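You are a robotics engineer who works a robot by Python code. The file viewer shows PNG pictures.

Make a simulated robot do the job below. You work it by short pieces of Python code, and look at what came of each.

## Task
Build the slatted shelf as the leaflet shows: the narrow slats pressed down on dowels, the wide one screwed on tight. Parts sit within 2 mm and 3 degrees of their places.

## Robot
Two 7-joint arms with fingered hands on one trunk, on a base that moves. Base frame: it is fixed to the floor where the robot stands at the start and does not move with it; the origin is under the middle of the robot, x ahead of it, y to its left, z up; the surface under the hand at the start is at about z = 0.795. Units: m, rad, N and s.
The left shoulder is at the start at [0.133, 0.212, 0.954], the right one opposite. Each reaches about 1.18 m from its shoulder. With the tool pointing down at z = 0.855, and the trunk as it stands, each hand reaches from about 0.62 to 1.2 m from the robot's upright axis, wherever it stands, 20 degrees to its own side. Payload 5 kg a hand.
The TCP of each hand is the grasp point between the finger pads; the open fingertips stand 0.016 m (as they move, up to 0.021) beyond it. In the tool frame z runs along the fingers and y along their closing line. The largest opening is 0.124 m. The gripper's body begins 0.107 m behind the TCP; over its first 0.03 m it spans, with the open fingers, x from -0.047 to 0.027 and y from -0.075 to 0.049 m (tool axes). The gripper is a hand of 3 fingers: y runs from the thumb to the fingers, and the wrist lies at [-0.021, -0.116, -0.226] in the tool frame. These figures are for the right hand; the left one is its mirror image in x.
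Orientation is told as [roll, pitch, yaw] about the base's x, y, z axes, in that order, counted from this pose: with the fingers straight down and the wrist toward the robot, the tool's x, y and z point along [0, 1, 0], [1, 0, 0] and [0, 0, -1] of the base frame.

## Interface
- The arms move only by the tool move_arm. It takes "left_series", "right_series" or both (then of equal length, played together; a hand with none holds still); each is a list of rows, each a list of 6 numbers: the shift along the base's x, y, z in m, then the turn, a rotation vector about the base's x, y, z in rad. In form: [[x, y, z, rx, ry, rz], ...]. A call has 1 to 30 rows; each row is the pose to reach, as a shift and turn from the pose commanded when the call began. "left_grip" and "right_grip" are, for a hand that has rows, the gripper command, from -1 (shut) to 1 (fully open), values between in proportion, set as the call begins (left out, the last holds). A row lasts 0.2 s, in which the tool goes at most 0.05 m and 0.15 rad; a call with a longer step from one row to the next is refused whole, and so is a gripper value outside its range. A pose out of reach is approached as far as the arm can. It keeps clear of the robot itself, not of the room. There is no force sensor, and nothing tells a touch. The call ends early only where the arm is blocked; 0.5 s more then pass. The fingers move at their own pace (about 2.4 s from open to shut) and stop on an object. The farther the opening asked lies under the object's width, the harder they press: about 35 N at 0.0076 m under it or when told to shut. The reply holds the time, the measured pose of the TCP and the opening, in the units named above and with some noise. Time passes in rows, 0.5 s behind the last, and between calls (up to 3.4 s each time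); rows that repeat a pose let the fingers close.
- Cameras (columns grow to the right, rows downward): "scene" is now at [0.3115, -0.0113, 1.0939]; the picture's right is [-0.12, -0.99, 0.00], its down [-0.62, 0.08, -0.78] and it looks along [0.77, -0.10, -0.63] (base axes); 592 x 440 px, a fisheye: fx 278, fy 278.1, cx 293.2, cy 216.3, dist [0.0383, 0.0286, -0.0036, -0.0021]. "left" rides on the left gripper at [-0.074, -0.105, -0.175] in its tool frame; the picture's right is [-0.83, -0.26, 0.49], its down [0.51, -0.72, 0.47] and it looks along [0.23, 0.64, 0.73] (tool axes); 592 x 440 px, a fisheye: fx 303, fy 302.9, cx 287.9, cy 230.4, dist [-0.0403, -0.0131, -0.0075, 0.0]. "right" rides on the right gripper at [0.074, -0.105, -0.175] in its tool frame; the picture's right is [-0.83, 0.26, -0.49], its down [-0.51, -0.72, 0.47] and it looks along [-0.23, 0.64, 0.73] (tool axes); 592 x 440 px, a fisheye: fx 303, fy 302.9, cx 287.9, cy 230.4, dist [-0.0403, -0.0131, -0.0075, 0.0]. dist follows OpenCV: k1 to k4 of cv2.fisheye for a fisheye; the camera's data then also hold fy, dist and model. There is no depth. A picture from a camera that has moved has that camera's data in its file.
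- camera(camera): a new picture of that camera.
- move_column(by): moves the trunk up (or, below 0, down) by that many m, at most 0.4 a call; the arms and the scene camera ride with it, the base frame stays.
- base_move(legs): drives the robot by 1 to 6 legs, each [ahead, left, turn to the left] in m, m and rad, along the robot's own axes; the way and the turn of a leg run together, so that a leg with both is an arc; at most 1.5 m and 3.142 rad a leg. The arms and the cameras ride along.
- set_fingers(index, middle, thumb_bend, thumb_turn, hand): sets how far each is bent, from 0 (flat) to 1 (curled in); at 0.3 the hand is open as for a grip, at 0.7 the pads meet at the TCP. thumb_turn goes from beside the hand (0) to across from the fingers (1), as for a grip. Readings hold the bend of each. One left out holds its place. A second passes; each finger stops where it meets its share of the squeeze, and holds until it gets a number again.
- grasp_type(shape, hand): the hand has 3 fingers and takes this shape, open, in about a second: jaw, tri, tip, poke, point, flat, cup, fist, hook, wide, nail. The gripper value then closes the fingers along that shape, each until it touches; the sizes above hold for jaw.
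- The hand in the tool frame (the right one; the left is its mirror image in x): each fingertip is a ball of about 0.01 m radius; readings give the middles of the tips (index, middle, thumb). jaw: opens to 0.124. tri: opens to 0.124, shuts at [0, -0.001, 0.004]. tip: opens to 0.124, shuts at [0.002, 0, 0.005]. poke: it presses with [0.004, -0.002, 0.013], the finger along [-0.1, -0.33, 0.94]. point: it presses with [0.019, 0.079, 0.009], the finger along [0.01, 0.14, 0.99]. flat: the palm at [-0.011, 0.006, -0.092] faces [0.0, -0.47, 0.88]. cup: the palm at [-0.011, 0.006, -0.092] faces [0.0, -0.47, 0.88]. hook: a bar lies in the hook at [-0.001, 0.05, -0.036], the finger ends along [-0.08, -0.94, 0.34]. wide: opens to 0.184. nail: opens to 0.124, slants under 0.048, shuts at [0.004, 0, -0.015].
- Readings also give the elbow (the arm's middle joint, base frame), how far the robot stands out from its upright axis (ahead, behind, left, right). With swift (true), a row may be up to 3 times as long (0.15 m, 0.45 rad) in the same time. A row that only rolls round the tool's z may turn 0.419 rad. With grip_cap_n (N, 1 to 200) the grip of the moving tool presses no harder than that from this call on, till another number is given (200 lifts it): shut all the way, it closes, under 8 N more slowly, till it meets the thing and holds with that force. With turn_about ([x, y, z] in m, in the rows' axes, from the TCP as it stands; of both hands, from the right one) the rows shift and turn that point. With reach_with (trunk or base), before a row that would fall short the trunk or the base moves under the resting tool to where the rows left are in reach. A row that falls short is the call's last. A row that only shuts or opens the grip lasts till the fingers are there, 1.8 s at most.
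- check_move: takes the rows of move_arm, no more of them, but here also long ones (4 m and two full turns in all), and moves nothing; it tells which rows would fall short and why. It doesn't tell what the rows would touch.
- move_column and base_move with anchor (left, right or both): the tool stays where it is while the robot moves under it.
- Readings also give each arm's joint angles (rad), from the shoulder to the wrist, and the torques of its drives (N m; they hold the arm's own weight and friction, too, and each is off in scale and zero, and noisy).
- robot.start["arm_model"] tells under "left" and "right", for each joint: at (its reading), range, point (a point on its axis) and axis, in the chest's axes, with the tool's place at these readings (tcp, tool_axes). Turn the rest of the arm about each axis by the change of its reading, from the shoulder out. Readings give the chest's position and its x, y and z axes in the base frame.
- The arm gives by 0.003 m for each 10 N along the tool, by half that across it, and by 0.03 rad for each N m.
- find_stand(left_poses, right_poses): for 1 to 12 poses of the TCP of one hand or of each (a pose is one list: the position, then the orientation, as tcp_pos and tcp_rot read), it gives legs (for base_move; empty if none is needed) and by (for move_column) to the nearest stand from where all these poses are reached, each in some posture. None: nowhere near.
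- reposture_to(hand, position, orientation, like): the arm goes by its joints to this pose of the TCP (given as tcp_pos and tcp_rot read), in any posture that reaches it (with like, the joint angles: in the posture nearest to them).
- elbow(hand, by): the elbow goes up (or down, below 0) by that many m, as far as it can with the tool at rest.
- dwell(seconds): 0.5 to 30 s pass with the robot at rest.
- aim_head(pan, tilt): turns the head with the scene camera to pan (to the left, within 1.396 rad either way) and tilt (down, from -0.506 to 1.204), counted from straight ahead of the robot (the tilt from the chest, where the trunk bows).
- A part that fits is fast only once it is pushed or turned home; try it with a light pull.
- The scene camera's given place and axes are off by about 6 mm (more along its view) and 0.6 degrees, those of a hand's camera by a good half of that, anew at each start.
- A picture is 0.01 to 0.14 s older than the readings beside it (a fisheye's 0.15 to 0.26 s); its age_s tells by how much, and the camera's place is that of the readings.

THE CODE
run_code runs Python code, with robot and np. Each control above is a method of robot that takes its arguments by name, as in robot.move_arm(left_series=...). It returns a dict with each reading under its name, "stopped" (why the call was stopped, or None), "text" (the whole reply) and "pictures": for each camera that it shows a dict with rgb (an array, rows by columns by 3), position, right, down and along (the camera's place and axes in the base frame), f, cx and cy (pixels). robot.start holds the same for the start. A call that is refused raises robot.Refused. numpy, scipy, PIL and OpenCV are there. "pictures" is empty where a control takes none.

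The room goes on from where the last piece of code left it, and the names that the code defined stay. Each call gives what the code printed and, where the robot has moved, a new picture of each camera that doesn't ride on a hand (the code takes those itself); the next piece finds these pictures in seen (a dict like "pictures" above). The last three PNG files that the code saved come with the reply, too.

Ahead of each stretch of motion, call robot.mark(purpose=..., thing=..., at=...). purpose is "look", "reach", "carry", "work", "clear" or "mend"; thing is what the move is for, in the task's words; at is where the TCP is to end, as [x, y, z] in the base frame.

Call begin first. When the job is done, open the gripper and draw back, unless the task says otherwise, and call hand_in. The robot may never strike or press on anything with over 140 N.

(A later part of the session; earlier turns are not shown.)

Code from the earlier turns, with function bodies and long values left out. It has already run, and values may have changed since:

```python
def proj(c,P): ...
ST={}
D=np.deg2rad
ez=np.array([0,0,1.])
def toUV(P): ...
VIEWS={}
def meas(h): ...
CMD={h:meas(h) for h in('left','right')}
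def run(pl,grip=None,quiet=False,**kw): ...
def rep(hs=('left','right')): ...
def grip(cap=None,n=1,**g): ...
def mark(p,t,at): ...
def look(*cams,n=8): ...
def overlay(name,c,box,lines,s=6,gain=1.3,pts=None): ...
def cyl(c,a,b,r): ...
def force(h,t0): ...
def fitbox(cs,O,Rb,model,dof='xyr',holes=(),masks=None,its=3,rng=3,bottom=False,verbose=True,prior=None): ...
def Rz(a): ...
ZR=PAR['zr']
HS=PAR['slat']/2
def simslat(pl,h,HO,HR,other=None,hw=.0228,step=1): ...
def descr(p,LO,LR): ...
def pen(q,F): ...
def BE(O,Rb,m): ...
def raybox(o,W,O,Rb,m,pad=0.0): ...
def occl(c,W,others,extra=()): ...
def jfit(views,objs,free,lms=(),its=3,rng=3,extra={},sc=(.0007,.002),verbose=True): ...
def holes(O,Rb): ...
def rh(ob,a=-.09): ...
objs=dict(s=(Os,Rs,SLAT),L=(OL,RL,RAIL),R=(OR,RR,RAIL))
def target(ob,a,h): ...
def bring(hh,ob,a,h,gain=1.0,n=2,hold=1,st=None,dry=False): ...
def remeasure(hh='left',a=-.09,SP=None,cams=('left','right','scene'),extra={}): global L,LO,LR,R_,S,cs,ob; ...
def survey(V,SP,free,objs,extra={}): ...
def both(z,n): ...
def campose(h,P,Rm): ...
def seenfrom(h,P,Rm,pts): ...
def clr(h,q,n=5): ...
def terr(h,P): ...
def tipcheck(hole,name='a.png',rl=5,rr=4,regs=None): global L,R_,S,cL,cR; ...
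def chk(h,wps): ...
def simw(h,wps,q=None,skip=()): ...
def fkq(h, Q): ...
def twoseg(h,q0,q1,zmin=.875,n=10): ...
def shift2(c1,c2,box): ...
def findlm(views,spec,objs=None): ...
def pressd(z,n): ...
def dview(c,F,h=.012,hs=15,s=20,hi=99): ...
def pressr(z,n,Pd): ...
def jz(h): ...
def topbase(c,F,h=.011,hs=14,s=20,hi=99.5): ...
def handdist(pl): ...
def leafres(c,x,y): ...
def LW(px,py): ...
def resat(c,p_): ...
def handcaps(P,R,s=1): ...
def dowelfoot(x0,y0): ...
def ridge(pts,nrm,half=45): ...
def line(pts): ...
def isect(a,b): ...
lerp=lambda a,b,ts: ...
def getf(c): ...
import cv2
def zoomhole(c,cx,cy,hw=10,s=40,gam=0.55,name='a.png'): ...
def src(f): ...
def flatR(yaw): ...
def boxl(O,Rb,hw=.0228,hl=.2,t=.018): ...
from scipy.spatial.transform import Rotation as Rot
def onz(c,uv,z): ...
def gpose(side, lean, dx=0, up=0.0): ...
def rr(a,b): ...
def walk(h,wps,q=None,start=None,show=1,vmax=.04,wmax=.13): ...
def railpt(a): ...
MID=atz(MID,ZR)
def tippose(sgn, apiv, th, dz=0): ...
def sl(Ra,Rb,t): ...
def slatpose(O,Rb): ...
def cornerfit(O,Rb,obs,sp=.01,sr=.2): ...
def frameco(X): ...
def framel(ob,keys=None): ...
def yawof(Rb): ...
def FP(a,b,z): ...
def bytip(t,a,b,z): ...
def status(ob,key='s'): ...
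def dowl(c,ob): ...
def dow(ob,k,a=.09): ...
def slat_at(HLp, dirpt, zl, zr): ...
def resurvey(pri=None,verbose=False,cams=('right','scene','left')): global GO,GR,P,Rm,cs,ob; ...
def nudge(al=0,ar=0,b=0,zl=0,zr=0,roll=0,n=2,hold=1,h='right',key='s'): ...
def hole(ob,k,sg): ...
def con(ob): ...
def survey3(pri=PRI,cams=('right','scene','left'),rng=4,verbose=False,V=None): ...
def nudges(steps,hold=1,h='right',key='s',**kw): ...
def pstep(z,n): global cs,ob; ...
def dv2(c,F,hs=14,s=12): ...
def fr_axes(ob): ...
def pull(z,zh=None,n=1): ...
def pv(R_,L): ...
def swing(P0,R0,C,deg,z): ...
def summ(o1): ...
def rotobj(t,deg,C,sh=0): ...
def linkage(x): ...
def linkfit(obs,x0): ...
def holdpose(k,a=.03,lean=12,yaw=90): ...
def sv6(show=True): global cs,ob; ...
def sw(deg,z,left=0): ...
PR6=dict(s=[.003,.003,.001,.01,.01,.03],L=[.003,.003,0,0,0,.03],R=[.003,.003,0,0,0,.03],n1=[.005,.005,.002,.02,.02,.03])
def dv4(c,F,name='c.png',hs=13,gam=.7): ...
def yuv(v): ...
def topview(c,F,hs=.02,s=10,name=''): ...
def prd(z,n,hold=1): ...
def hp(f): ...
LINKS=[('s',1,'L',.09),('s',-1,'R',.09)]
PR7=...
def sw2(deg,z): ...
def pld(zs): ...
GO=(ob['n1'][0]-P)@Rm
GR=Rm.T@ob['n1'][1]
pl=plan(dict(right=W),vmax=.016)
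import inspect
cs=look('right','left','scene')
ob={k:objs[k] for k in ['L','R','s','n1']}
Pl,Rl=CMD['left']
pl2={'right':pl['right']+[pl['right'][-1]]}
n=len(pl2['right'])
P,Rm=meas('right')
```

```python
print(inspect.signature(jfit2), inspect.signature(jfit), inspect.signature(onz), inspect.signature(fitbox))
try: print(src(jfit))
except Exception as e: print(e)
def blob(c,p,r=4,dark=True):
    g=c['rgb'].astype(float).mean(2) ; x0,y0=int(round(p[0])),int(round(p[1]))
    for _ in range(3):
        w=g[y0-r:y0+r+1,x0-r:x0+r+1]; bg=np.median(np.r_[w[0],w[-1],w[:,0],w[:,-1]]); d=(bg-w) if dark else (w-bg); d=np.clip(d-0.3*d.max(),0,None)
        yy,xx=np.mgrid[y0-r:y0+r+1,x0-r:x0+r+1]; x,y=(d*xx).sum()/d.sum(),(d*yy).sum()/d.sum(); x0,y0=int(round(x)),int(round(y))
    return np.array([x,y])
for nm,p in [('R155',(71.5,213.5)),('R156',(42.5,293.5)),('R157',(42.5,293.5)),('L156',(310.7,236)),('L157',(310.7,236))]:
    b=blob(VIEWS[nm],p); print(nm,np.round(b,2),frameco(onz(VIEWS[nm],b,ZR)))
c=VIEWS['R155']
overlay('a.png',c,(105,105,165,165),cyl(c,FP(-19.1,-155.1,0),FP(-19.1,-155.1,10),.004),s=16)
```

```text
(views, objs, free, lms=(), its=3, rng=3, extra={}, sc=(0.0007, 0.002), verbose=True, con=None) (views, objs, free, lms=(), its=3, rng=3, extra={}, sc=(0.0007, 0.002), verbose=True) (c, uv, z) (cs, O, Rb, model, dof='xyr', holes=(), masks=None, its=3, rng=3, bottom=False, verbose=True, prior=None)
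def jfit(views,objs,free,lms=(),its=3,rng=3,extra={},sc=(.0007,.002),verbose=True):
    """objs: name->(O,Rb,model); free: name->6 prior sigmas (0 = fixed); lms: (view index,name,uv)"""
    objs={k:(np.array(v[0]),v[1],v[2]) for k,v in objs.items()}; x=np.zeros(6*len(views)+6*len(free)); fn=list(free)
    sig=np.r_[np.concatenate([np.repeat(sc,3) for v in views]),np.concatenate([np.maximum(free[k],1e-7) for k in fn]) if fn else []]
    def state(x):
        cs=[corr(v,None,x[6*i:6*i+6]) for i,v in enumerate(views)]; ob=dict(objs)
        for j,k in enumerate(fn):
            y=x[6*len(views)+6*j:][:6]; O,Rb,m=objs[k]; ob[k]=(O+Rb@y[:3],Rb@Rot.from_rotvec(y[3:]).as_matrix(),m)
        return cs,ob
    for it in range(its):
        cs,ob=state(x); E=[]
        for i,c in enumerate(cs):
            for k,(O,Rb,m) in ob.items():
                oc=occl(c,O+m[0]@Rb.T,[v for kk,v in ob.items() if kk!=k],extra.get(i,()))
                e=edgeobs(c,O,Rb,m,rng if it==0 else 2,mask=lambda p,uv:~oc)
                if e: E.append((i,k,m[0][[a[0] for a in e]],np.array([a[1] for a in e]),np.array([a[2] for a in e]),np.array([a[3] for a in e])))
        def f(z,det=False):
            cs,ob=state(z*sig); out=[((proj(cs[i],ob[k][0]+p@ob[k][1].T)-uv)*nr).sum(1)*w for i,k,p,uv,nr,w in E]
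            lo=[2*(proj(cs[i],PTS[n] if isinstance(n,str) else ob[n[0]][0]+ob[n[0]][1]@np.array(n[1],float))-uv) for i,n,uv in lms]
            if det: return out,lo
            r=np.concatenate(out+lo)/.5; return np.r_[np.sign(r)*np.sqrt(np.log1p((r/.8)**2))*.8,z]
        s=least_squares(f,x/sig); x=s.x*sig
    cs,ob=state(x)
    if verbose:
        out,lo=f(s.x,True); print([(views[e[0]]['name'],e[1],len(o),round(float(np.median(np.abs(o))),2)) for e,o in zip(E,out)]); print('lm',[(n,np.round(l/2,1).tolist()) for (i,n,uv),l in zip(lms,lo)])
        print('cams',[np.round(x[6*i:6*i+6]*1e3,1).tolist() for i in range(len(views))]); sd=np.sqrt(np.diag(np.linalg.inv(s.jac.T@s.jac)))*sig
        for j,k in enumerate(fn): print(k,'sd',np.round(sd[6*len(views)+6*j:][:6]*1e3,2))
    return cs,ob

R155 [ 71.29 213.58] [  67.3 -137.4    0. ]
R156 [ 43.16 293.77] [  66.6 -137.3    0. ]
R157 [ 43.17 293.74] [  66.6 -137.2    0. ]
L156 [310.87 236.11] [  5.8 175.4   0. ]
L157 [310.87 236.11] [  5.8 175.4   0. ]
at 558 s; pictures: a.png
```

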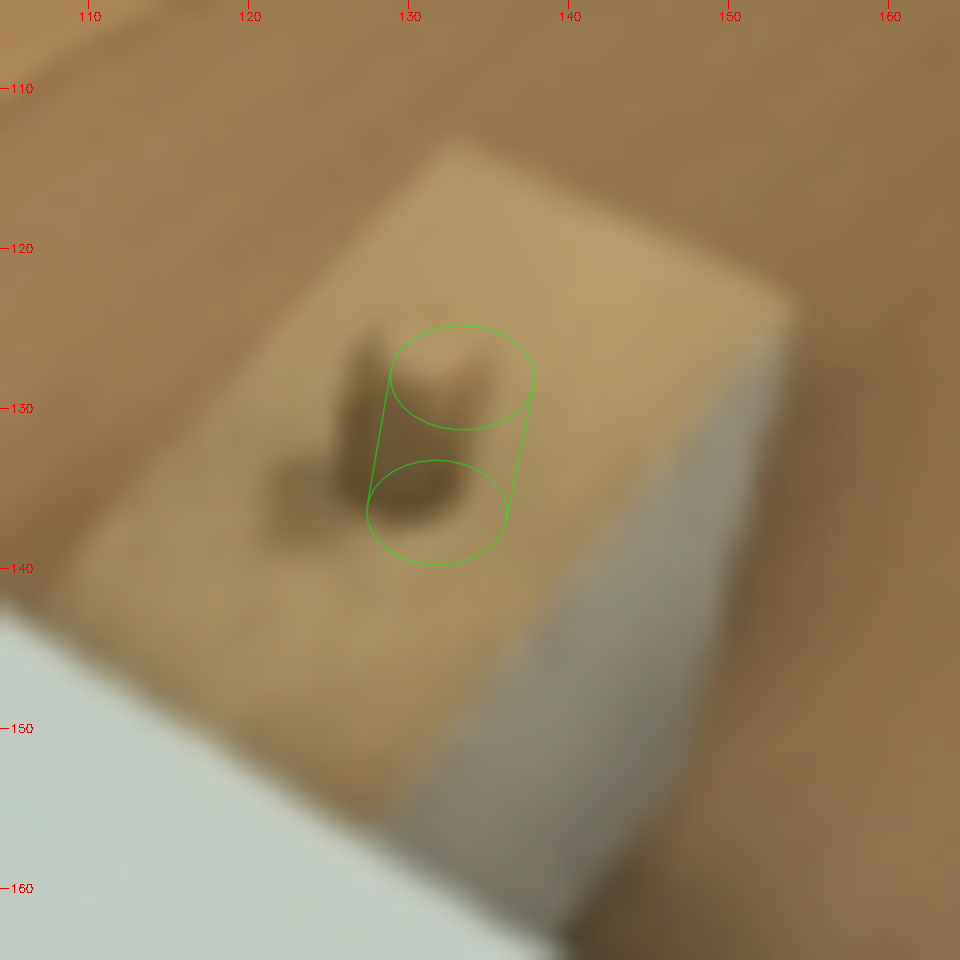

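```python
def pilots(V,ob0,cams='RL'):
    lms=[]
    for i,c in enumerate(V):
        for k in 'LR':
            if (c['cam'],k) in (('right','R'),('left','L')):
                p=proj(c,ob0[k][0][None])[0]
                if 8<p[0]<584 and 8<p[1]<432:
                    g=c['rgb'].astype(float).mean(2); x0,y0=int(p[0]),int(p[1]); w=cv2.GaussianBlur(g,(0,0),1)-cv2.GaussianBlur(g,(0,0),3)
                    w=w[y0-7:y0+8,x0-7:x0+8]; j=np.unravel_index(w.argmin(),w.shape)
                    lms.append((i,(k,(0,0,0)),blob(c,(x0-7+j[1],y0-7+j[0]))))
    return lms
def sv8(V=None,pri=None,show=True,verbose=False):
    global cs,ob
    if V is None: V=look('right','left','scene')
    pri=pri or PR6
    lm=pilots(V,objs)
    cs,ob=jfit2(V,{k:objs[k] for k in pri},pri,lm*4,rng=4,its=4,sc=(.0015,.003),verbose=verbose,con=con); summ(ob)
    for k in ob: objs[k]=ob[k]
    for k,sg in(('R',-1),('L',1)):
        d=(hole(ob,'n1',sg)-dow(ob,k,-.09))*1e3; dx=ob[k][1][:,0]; print(k,'hole - dowel (along, across rail, gap)',np.round([d@dx,d@np.cross(ez,dx),d[2]],1))
    if show:
        dl=lambda c: cyl(c,dow(ob,'R',-.09),dow(ob,'R',-.09)+.01*ez,.004)
        overlay('a.png',cs[0],(20,100,320,400),framel(ob)+dl(cs[0]),s=4);overlay('b.png',cs[1],(240,200,420,400),framel(ob)+dl(cs[1]),s=5)
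sv8([VIEWS[k+'157'] for k in 'RLS'],verbose=True)
sv8(verbose=True)
```

```text
[('R157', 's', 3, 0.72), ('R157', 'L', 12, 0.03), ('R157', 'R', 26, 0.06), ('R157', 'n1', 61, 0.18), ('L157', 's', 41, 0.05), ('L157', 'L', 17, 0.1), ('L157', 'n1', 43, 0.17), ('S157', 's', 31, 0.12), ('S157', 'L', 17, 0.11), ('S157', 'R', 29, 0.12), ('S157', 'n1', 65, 0.09)]
lm [(('R', (0, 0, 0)), [0.0, 0.0]), (('L', (0, 0, 0)), [-0.0, 0.0]), (('R', (0, 0, 0)), [0.0, 0.0]), (('L', (0, 0, 0)), [-0.0, 0.0]), (('R', (0, 0, 0)), [0.0, 0.0]), (('L', (0, 0, 0)), [-0.0, 0.0]), (('R', (0, 0, 0)), [0.0, 0.0]), (('L', (0, 0, 0)), [-0.0, 0.0])]
cams [[0.9, 0.3, -1.1, 2.0, 1.9, 2.9], [-0.1, -0.3, -1.4, -0.1, 0.1, 0.0], [0.6, 0.6, 0.3, 1.1, 0.1, 0.5]]
s sd [0.95 0.86 0.39 4.72 2.19 2.29]
L sd [0.93 0.89 0.   0.   0.   3.16]
R sd [0.93 0.92 0.   0.   0.   3.13]
n1 sd [0.98 0.85 0.4  4.86 2.25 2.02]
s [125.7  38.6  17.7] [ 0.37 -0.1 ] 101.35
L [  6.4 175.3   0. ] [-0. -0.] 9.62
R [  68.5 -134.1   -0. ] [0. 0.] 13.53
n1 [-48.1  -3.1  31.3] [ 0.23 -0.04] 100.78
n1 holes [-77.1 148.9  13.5] [ -19.2 -155.    13.1] dowels [-82.3 160.2   0. ] [ -19.  -155.2   -0. ]
R hole - dowel (along, across rail, gap) [-0.2  0.2 13.1]
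L hole - dowel (along, across rail, gap) [  3.3 -12.   13.5]
['R158', 'L158', 'S158']
[('R158', 's', 3, 0.67), ('R158', 'L', 12, 0.04), ('R158', 'R', 27, 0.06), ('R158', 'n1', 59, 0.18), ('L158', 's', 41, 0.04), ('L158', 'L', 17, 0.12), ('L158', 'n1', 43, 0.15), ('S158', 's', 31, 0.14), ('S158', 'L', 17, 0.09), ('S158', 'R', 31, 0.13), ('S158', 'n1', 65, 0.08)]
lm [(('R', (0, 0, 0)), [0.0, 0.0]), (('L', (0, 0, 0)), [-0.0, 0.0]), (('R', (0, 0, 0)), [0.0, 0.0]), (('L', (0, 0, 0)), [-0.0, 0.0]), (('R', (0, 0, 0)), [0.0, 0.0]), (('L', (0, 0, 0)), [-0.0, 0.0]), (('R', (0, 0, 0)), [0.0, 0.0]), (('L', (0, 0, 0)), [-0.0, 0.0])]
cams [[0.9, 0.4, -1.3, 2.4, 1.5, 2.1], [-0.2, -0.4, -1.4, 0.3, -0.1, 0.2], [0.5, 0.5, 0.1, 1.2, 0.0, 0.7]]
s sd [0.95 0.86 0.39 4.72 2.19 2.31]
L sd [0.93 0.89 0.   0.   0.   3.17]
R sd [0.93 0.92 0.   0.   0.   3.11]
n1 sd [1.   0.85 0.41 4.89 2.28 2.01]
s [126.   38.7  17.7] [ 0.35 -0.11] 101.34
L [  6.7 175.4   0. ] [-0. -0.] 9.58
R [  68.8 -134.1   -0. ] [0. 0.] 13.58
n1 [-47.8  -3.3  31.5] [ 0.29 -0.07] 100.93
n1 holes [-77.2 148.6  13.8] [ -18.6 -155.1   13.1] dowels [-82.  160.4   0. ] [ -18.7 -155.3   -0. ]
R hole - dowel (along, across rail, gap) [ 0.1  0.1 13.1]
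L hole - dowel (along, across rail, gap) [  2.8 -12.4  13.8]
at 562 s; pictures: a.png, b.png
```

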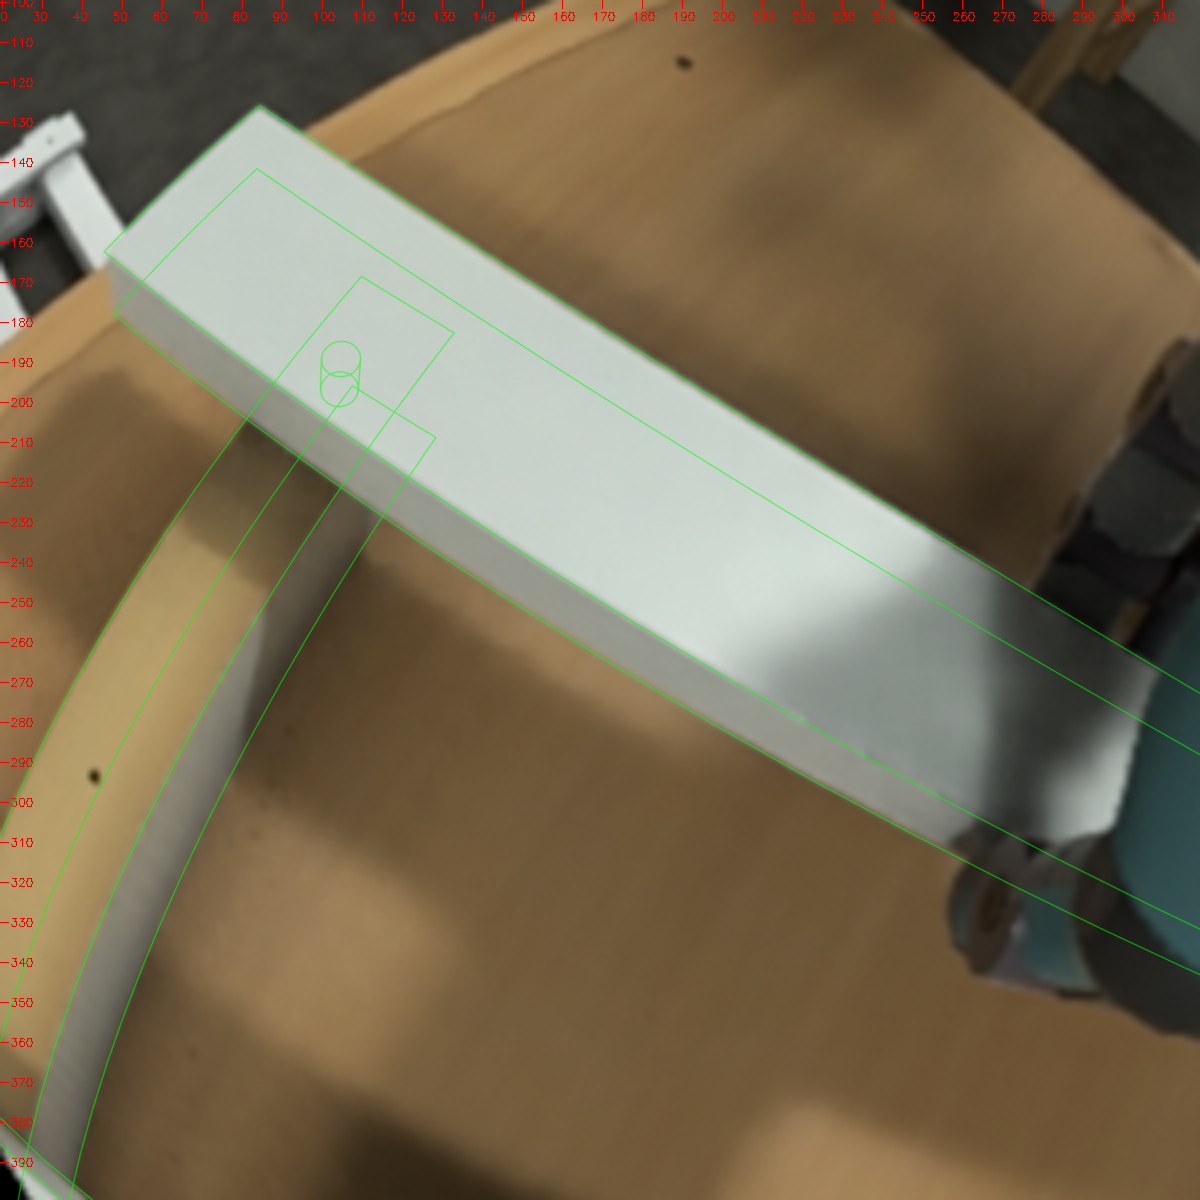

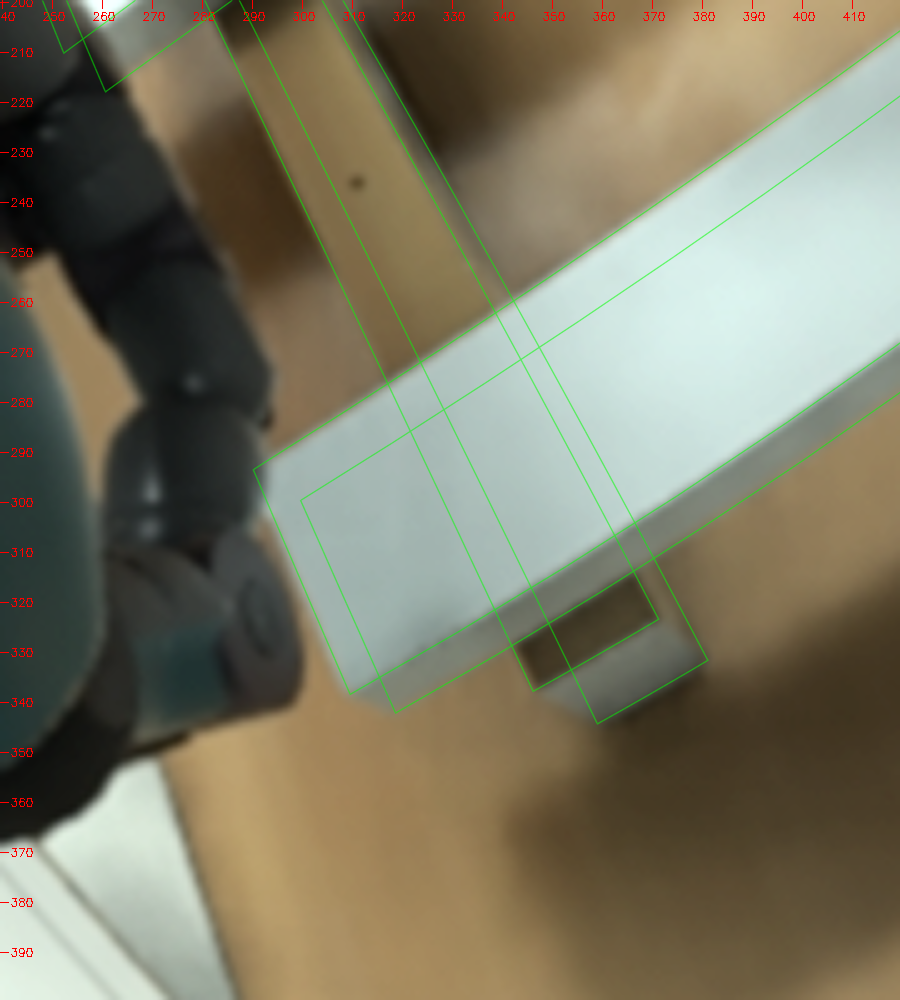

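```python
def nud(steps,hold=1,h='right',key='n1',**kw):
    # in the slat's own axes: a across (far +), b along (left +), z up
    O,Rb=objs[key][:2]; C=O-.018*Rb[:,2]; Pc,Rc=CMD[h]; rowsP=[]
    bb=Rb[:,0]*[1,1,0]; bb/=np.linalg.norm(bb); aa=np.cross(bb,ez)
    for d in steps:
        al,ar,b,zl,zr,roll=[d.get(k,0) for k in('al','ar','b','zl','zr','roll')]
        Q=Rot.from_rotvec(ez*(-(al-ar)/(2e3*HS))+aa*((zl-zr)/(2e3*HS))+bb*D(roll)).as_matrix(); t=1e-3*((al+ar)/2*aa+b*bb+(zl+zr)/2*ez)
        rowsP.append((C+t+Q@(Pc-C),Q@Rc))
    r=run({h:rowsP+[rowsP[-1]]*hold},**kw)
    objs[key]=(C+t+Q@(O-C),Q@Rb,objs[key][2]); return r
mark('carry','narrow slat',CMD['right'][0]-.003*ez)
nud([dict(zl=.5,zr=-3.5),dict(zl=1,zr=-7)],hold=2)
sv8()
```

```text
right t 563.2 uv [ 0.7956 -0.1011  0.8589] rpy [ -2.18   0.   170.86] err mm [ 0.8  1.  -0.1] mrad [-3.2 -4.5 -2.2] w 0.0359 
   q [ 2.026  0.737 -1.74   1.798 -1.119  1.724  0.948] elbow uv [ 0.7147 -0.4534  1.1745] tq [30.85  1.07 13.62  1.9   1.28  1.5   0.24]
['R159', 'L159', 'S159']
s [126.2  39.1  17.6] [ 0.45 -0.03] 101.22
L [  7.2 175.7   0. ] [-0. -0.] 9.64
R [  68.6 -133.7   -0. ] [0. 0.] 13.53
n1 [-47.5  -2.9  28.9] [ 0.28 -1.49] 100.75
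n1 holes [-76.5 149.5  15. ] [ -18.8 -154.4    6.9] dowels [-81.5 160.7   0. ] [ -18.9 -154.8   -0. ]
R hole - dowel (along, across rail, gap) [0.2 0.4 6.9]
L hole - dowel (along, across rail, gap) [  3.1 -11.9  15. ]
at 566 s; pictures: scene, a.png, b.png
```

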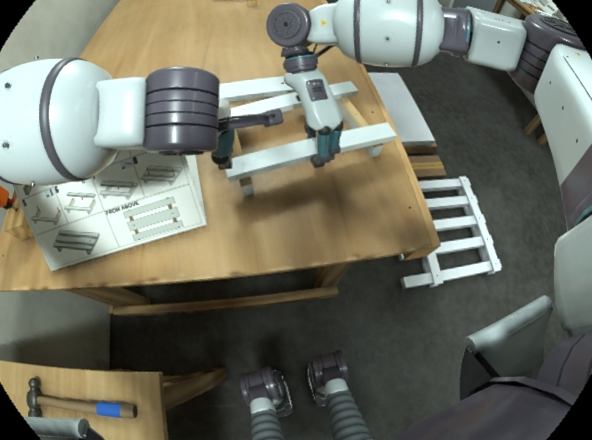

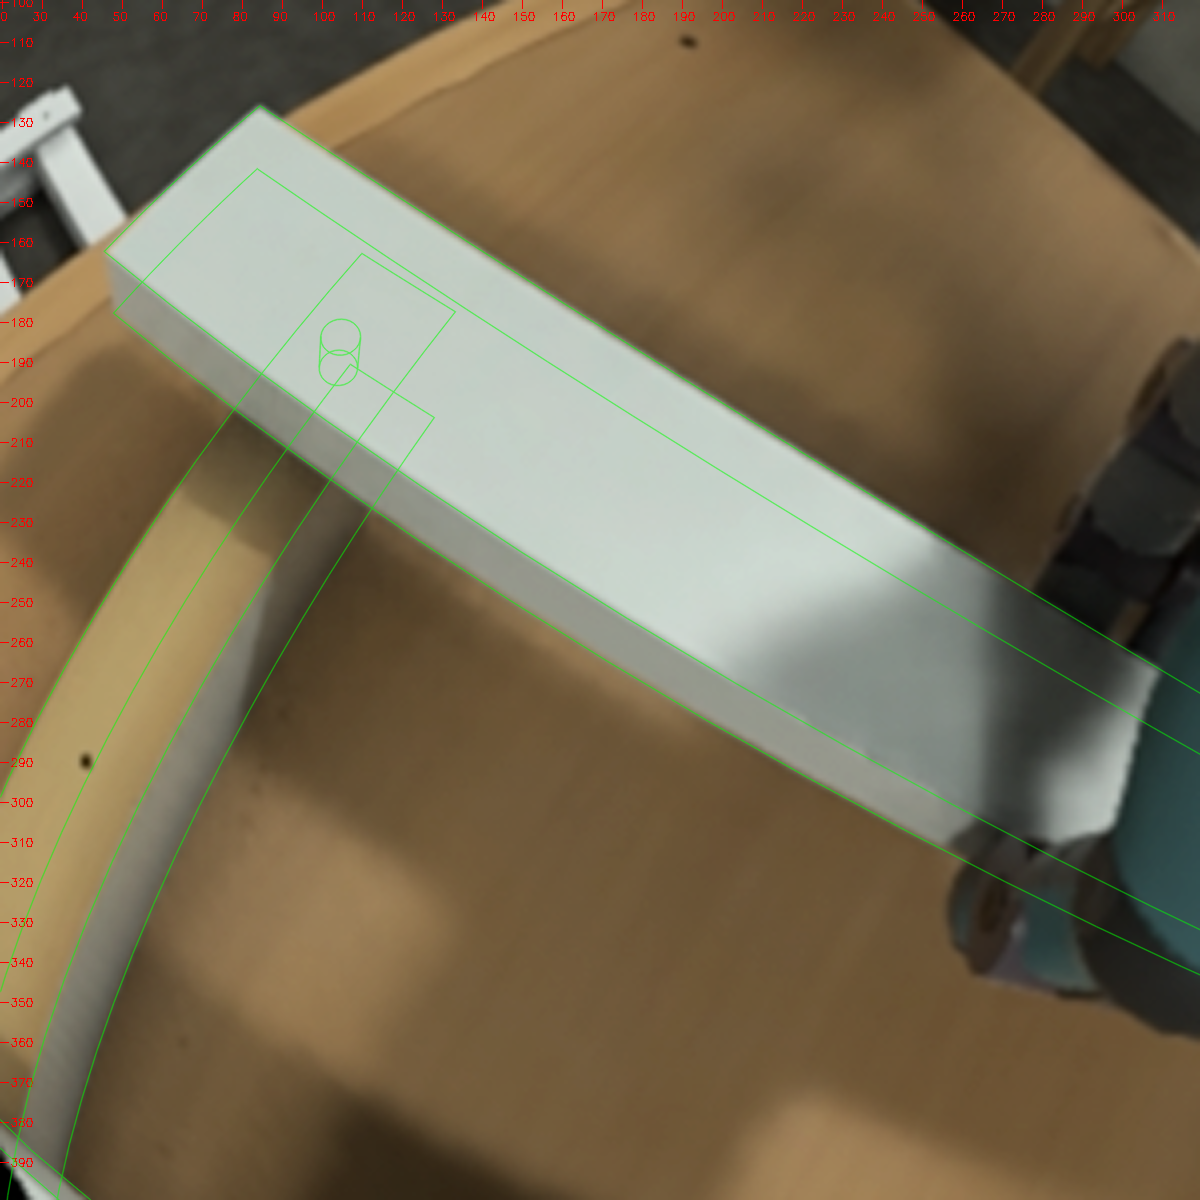

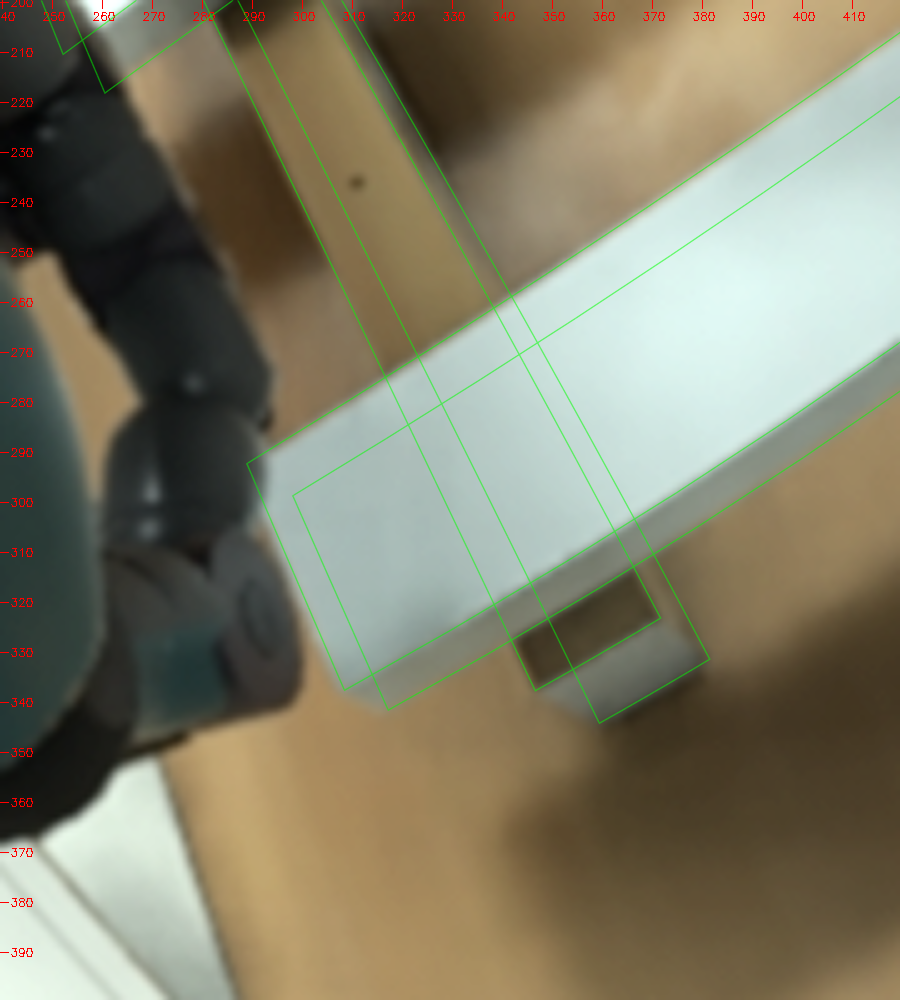

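```python
from scipy.optimize import brentq
O,Rb=objs['n1'][:2]; bb=Rb[:,0]*[1,1,0]; bb/=np.linalg.norm(bb); aa=np.cross(bb,ez)
Fr=dow(ob,'R',.09); DL_=dow(ob,'L',-.09); dR=ob['R'][1][:,0]
def DRt(t): return Fr-.18*(Rz(t)@dR if Rz(0).shape==(3,3) else 0)
f=lambda t: np.linalg.norm((Fr-.18*Rot.from_rotvec(ez*t).apply(dR)-DL_)[:2])-2*HS
t=brentq(f,-.2,.2); DR_=Fr-.18*Rot.from_rotvec(ez*t).apply(dR); print(np.degrees(t))
dl=(DL_-hole(ob,'n1',1))*1e3; dr=(DR_-dow(ob,'R',-.09))*1e3
print(dl@aa,dl@bb,dr@aa,dr@bb)
al,ar,b=dl@aa,dr@aa,dl@bb
mark('carry','narrow slat',CMD['right'][0]+b*1e-3*bb)
nud([dict(al=al*s,ar=ar*s,b=b*s,zl=-1.5*s,zr=-1*min(1,4*s)) for s in (.15,.4,.65,.88,1)],hold=2)
sv8()
```

```text
-3.8819705073420807
-2.8700507034684746 11.920047221329611 -0.17722504198508784 12.191949484197826
right t 568.0 uv [ 0.7916 -0.0913  0.8573] rpy [ -2.29  -0.23 171.31] err mm [ 0.8 -0.5 -0.5] mrad [-0.6  0.2 -2.9] w 0.0349 
   q [ 2.021  0.719 -1.737  1.801 -1.117  1.721  0.956] elbow uv [ 0.7176 -0.4457  1.1721] tq [31.4  -1.01 14.14  2.18  1.27  1.31 -0.08]
['R160', 'L160', 'S160']
s [126.5  38.9  17.6] [ 0.31 -0.15] 101.35
L [  7.2 175.4   0. ] [-0. -0.] 9.7
R [  68.3 -128.7   -0. ] [0. 0.] 10.19
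n1 [-50.6   6.9  27.1] [ 0.16 -1.03] 100.98
n1 holes [-80.1 159.1  11.9] [ -21.2 -144.6    6.3] dowels [-81.5 160.3   0. ] [ -20.3 -144.6   -0. ]
R hole - dowel (along, across rail, gap) [-0.9  0.1  6.3]
L hole - dowel (along, across rail, gap) [ 1.1 -1.4 11.9]
at 571 s; pictures: scene, a.png, b.png
```

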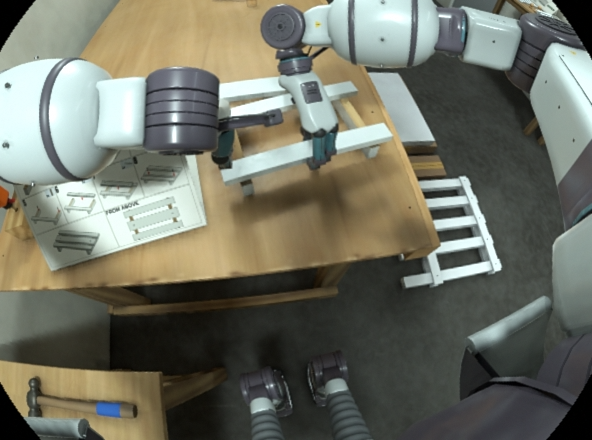

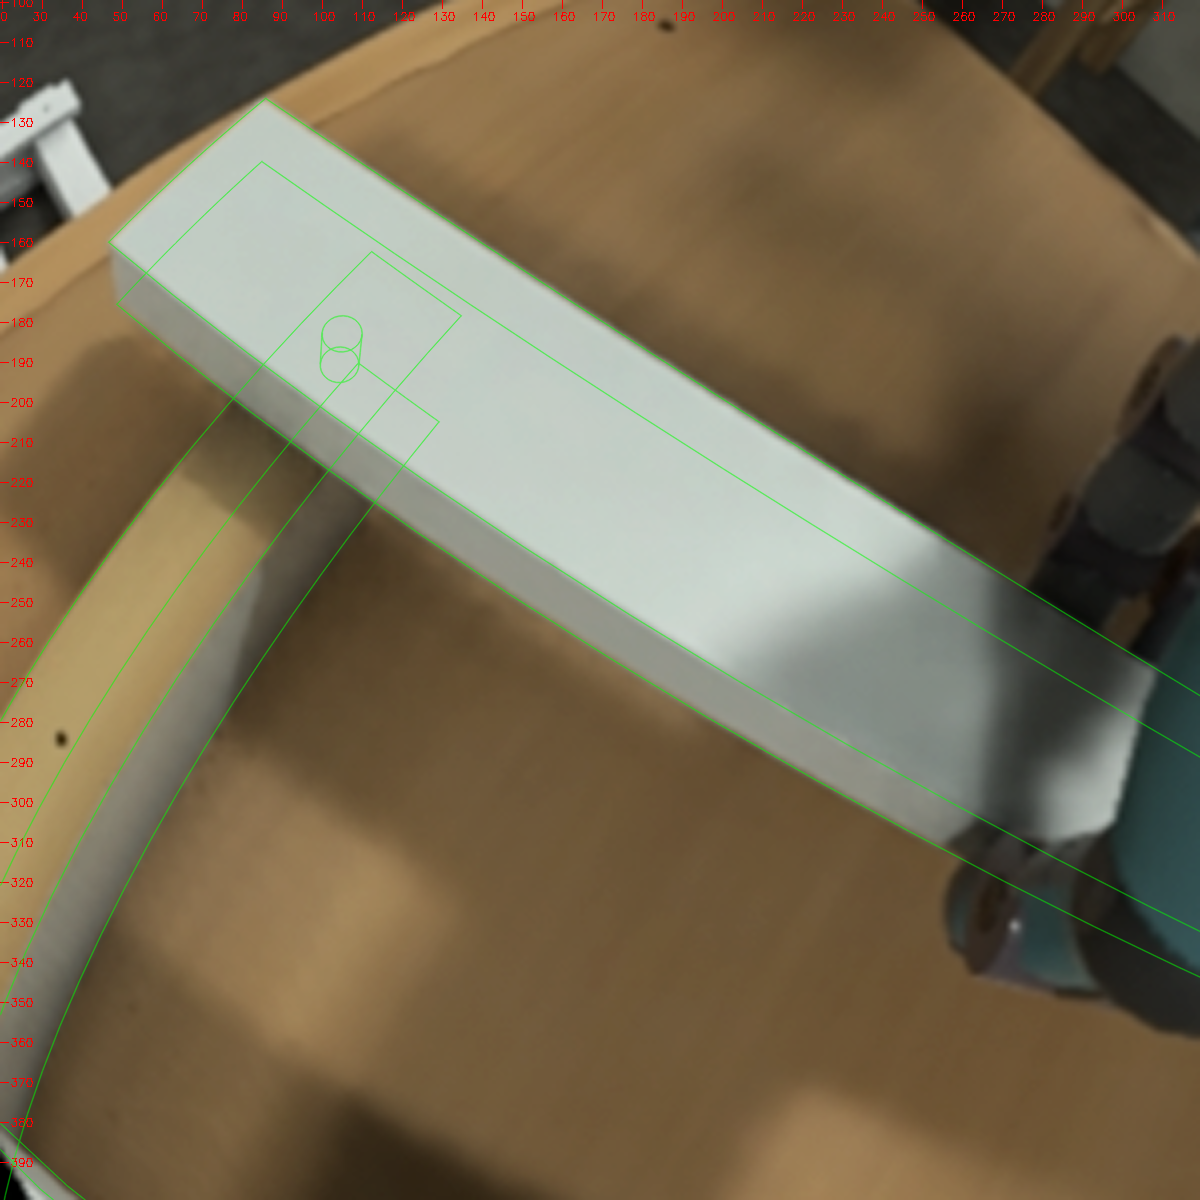

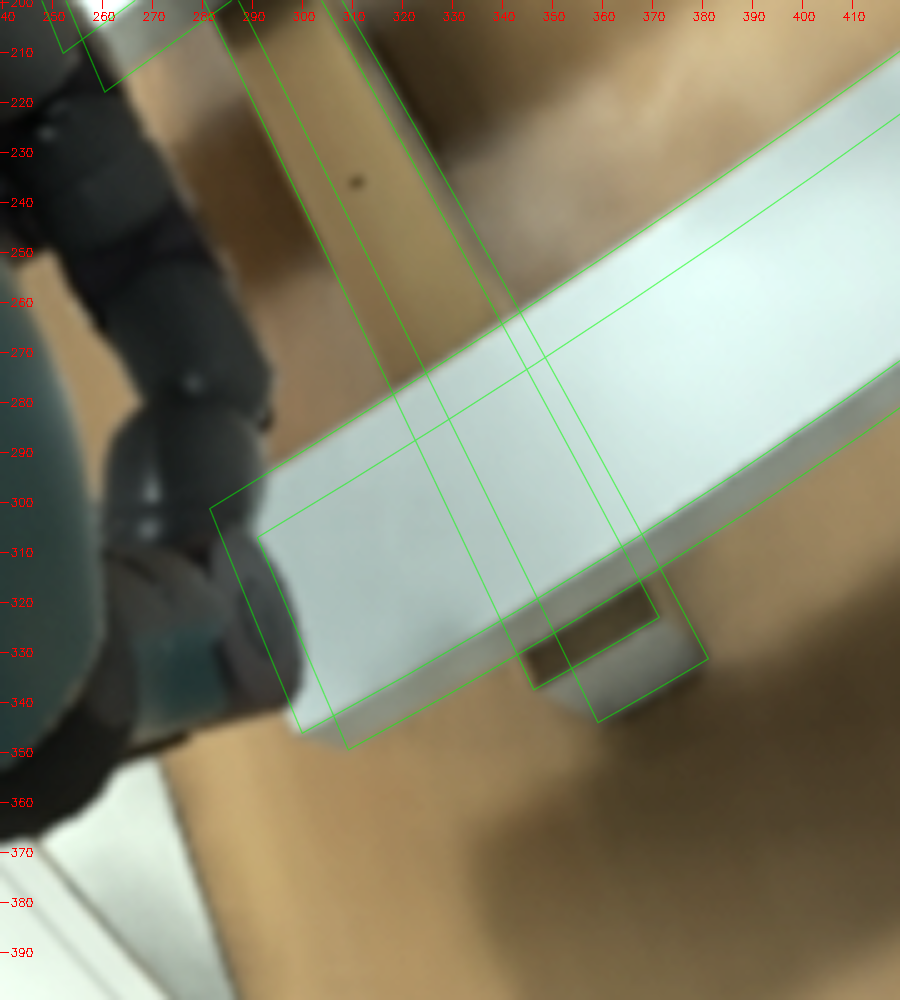

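```python
nud([dict(al=-1.2,b=1.4),dict(al=-1.2,b=1.4,zl=-2.5),dict(al=-1.2,b=1.4,zl=-5.5)],hold=2)
sv8()
```

```text
right t 573.9 uv [ 0.7904 -0.0901  0.855 ] rpy [ -1.03  -0.11 171.72] err mm [ 0.6 -0.7 -0. ] mrad [-4.2 -3.   0.3] w 0.035 
   q [ 2.025  0.707 -1.756  1.799 -1.124  1.716  0.967] elbow uv [ 0.7206 -0.4418  1.1774] tq [29.95  0.79 13.01  1.28  0.98  1.03  0.03]
['R161', 'L161', 'S161']
s [126.5  39.7  17.4] [ 0.26 -0.2 ] 101.5
L [  7.  175.8   0. ] [-0. -0.] 9.97
R [  68.6 -126.8   -0. ] [0. 0.] 9.56
n1 [-51.4   9.4  24.7] [ 0.05 -0.36] 101.33
n1 holes [-81.8 161.2   7.7] [ -21.1 -142.2    5.7] dowels [-81.7 160.2   0. ] [ -20.2 -141.7   -0. ]
R hole - dowel (along, across rail, gap) [-0.9 -0.3  5.7]
L hole - dowel (along, across rail, gap) [0.  1.1 7.7]
at 577 s; pictures: scene, a.png, b.png
```

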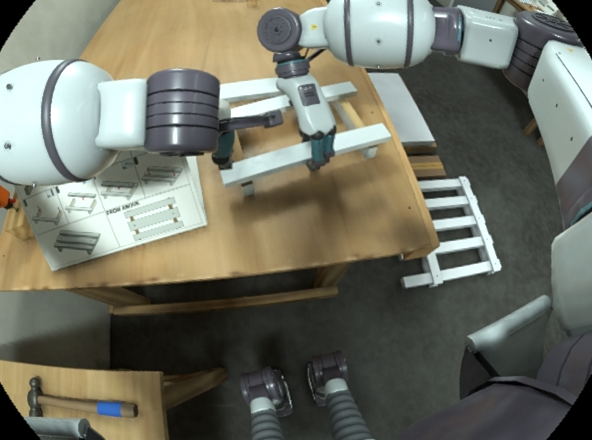

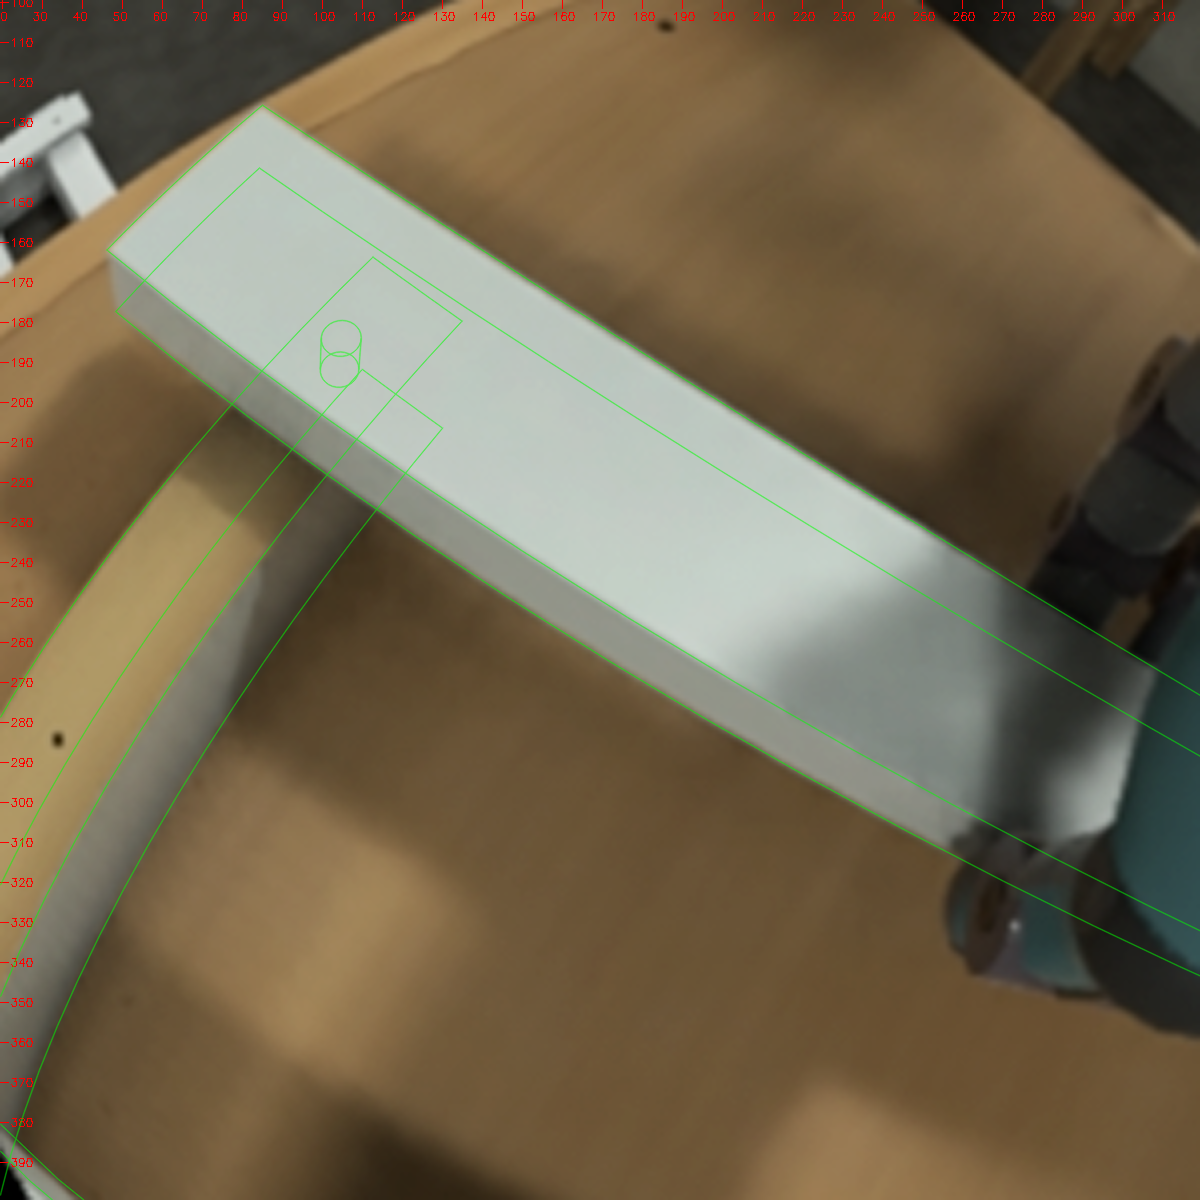

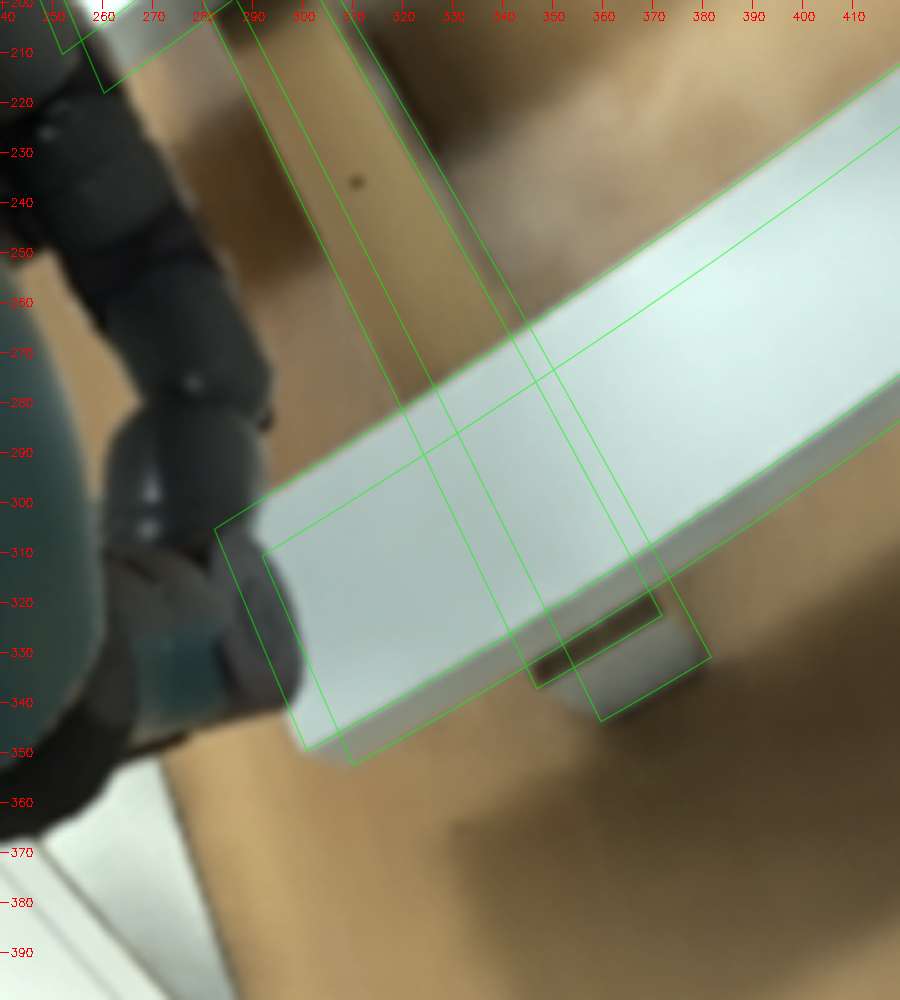

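```python
LINKS[:]=[('s',1,'L',.09),('s',-1,'R',.09),('n1',1,'L',-.09),('n1',-1,'R',-.09)]
print(toUV(MID),toUV(dow(ob,'L',-.09)),toUV(dow(ob,'R',-.09)))
O,Rb=objs['n1'][:2]; bb=Rb[:,0]*[1,1,0]; bb/=np.linalg.norm(bb); aa=np.cross(bb,ez)
mark('mend','shelf frame',CMD['right'][0]-.035*aa-.0055*bb)
nud([dict(zl=-2,zr=-.5,b=-1),dict(zl=-2.5,zr=-1,b=-4,al=-1,ar=-1),dict(zl=-2.5,zr=-1,b=-5.5,al=-5,ar=-5)]+[dict(zl=-2.5,zr=-1,b=-5.5,al=a,ar=a) for a in (-12,-20,-28,-33,-35.5)],hold=2)
for k in ('s','L','R'): objs[k]=(objs[k][0]-.034*aa,objs[k][1],objs[k][2])
for k in 'LR':
    F_=dow(objs,k,.09); Q=Rot.from_rotvec(ez*D(11.3-yawof(objs[k][1]))).as_matrix(); objs[k]=(F_+Q@(objs[k][0]-F_),Q@objs[k][1],objs[k][2])
sv8()
```

```text
[ 0.8446 -0.0964  0.8349] [0.7576 0.0609 0.8349] [ 0.8293 -0.2388  0.8349]
right t 579.1 uv [ 0.7587 -0.103   0.8548] rpy [ -1.26   0.11 171.89] err mm [ 2.2 -0.2  1.5] mrad [ 5.4 -4.8  3.3] w 0.0349 
   q [ 2.016  0.757 -1.756  1.899 -1.138  1.695  1.007] elbow uv [ 0.7075 -0.4602  1.1759] tq [26.95 -1.29 11.91  3.21  1.47  1.24  0.15]
['R162', 'L162', 'S162']
s [92.7 32.5 18.2] [0.44 0.03] 102.18
L [-28.5 166.7  -0. ] [-0. -0.] 10.89
R [  36.8 -135.8   -0. ] [0. 0.] 10.89
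n1 [-84.4  -1.6  24.1] [-0.62 -0.09] 102.18
n1 holes [-116.8  149.7    6. ] [ -51.6 -152.8    6.2] dowels [-116.8  149.7   -0. ] [ -51.5 -152.8   -0. ]
R hole - dowel (along, across rail, gap) [-0.  -0.   6.2]
L hole - dowel (along, across rail, gap) [ 0. -0.  6.]
at 582 s; pictures: scene, a.png, b.png
```

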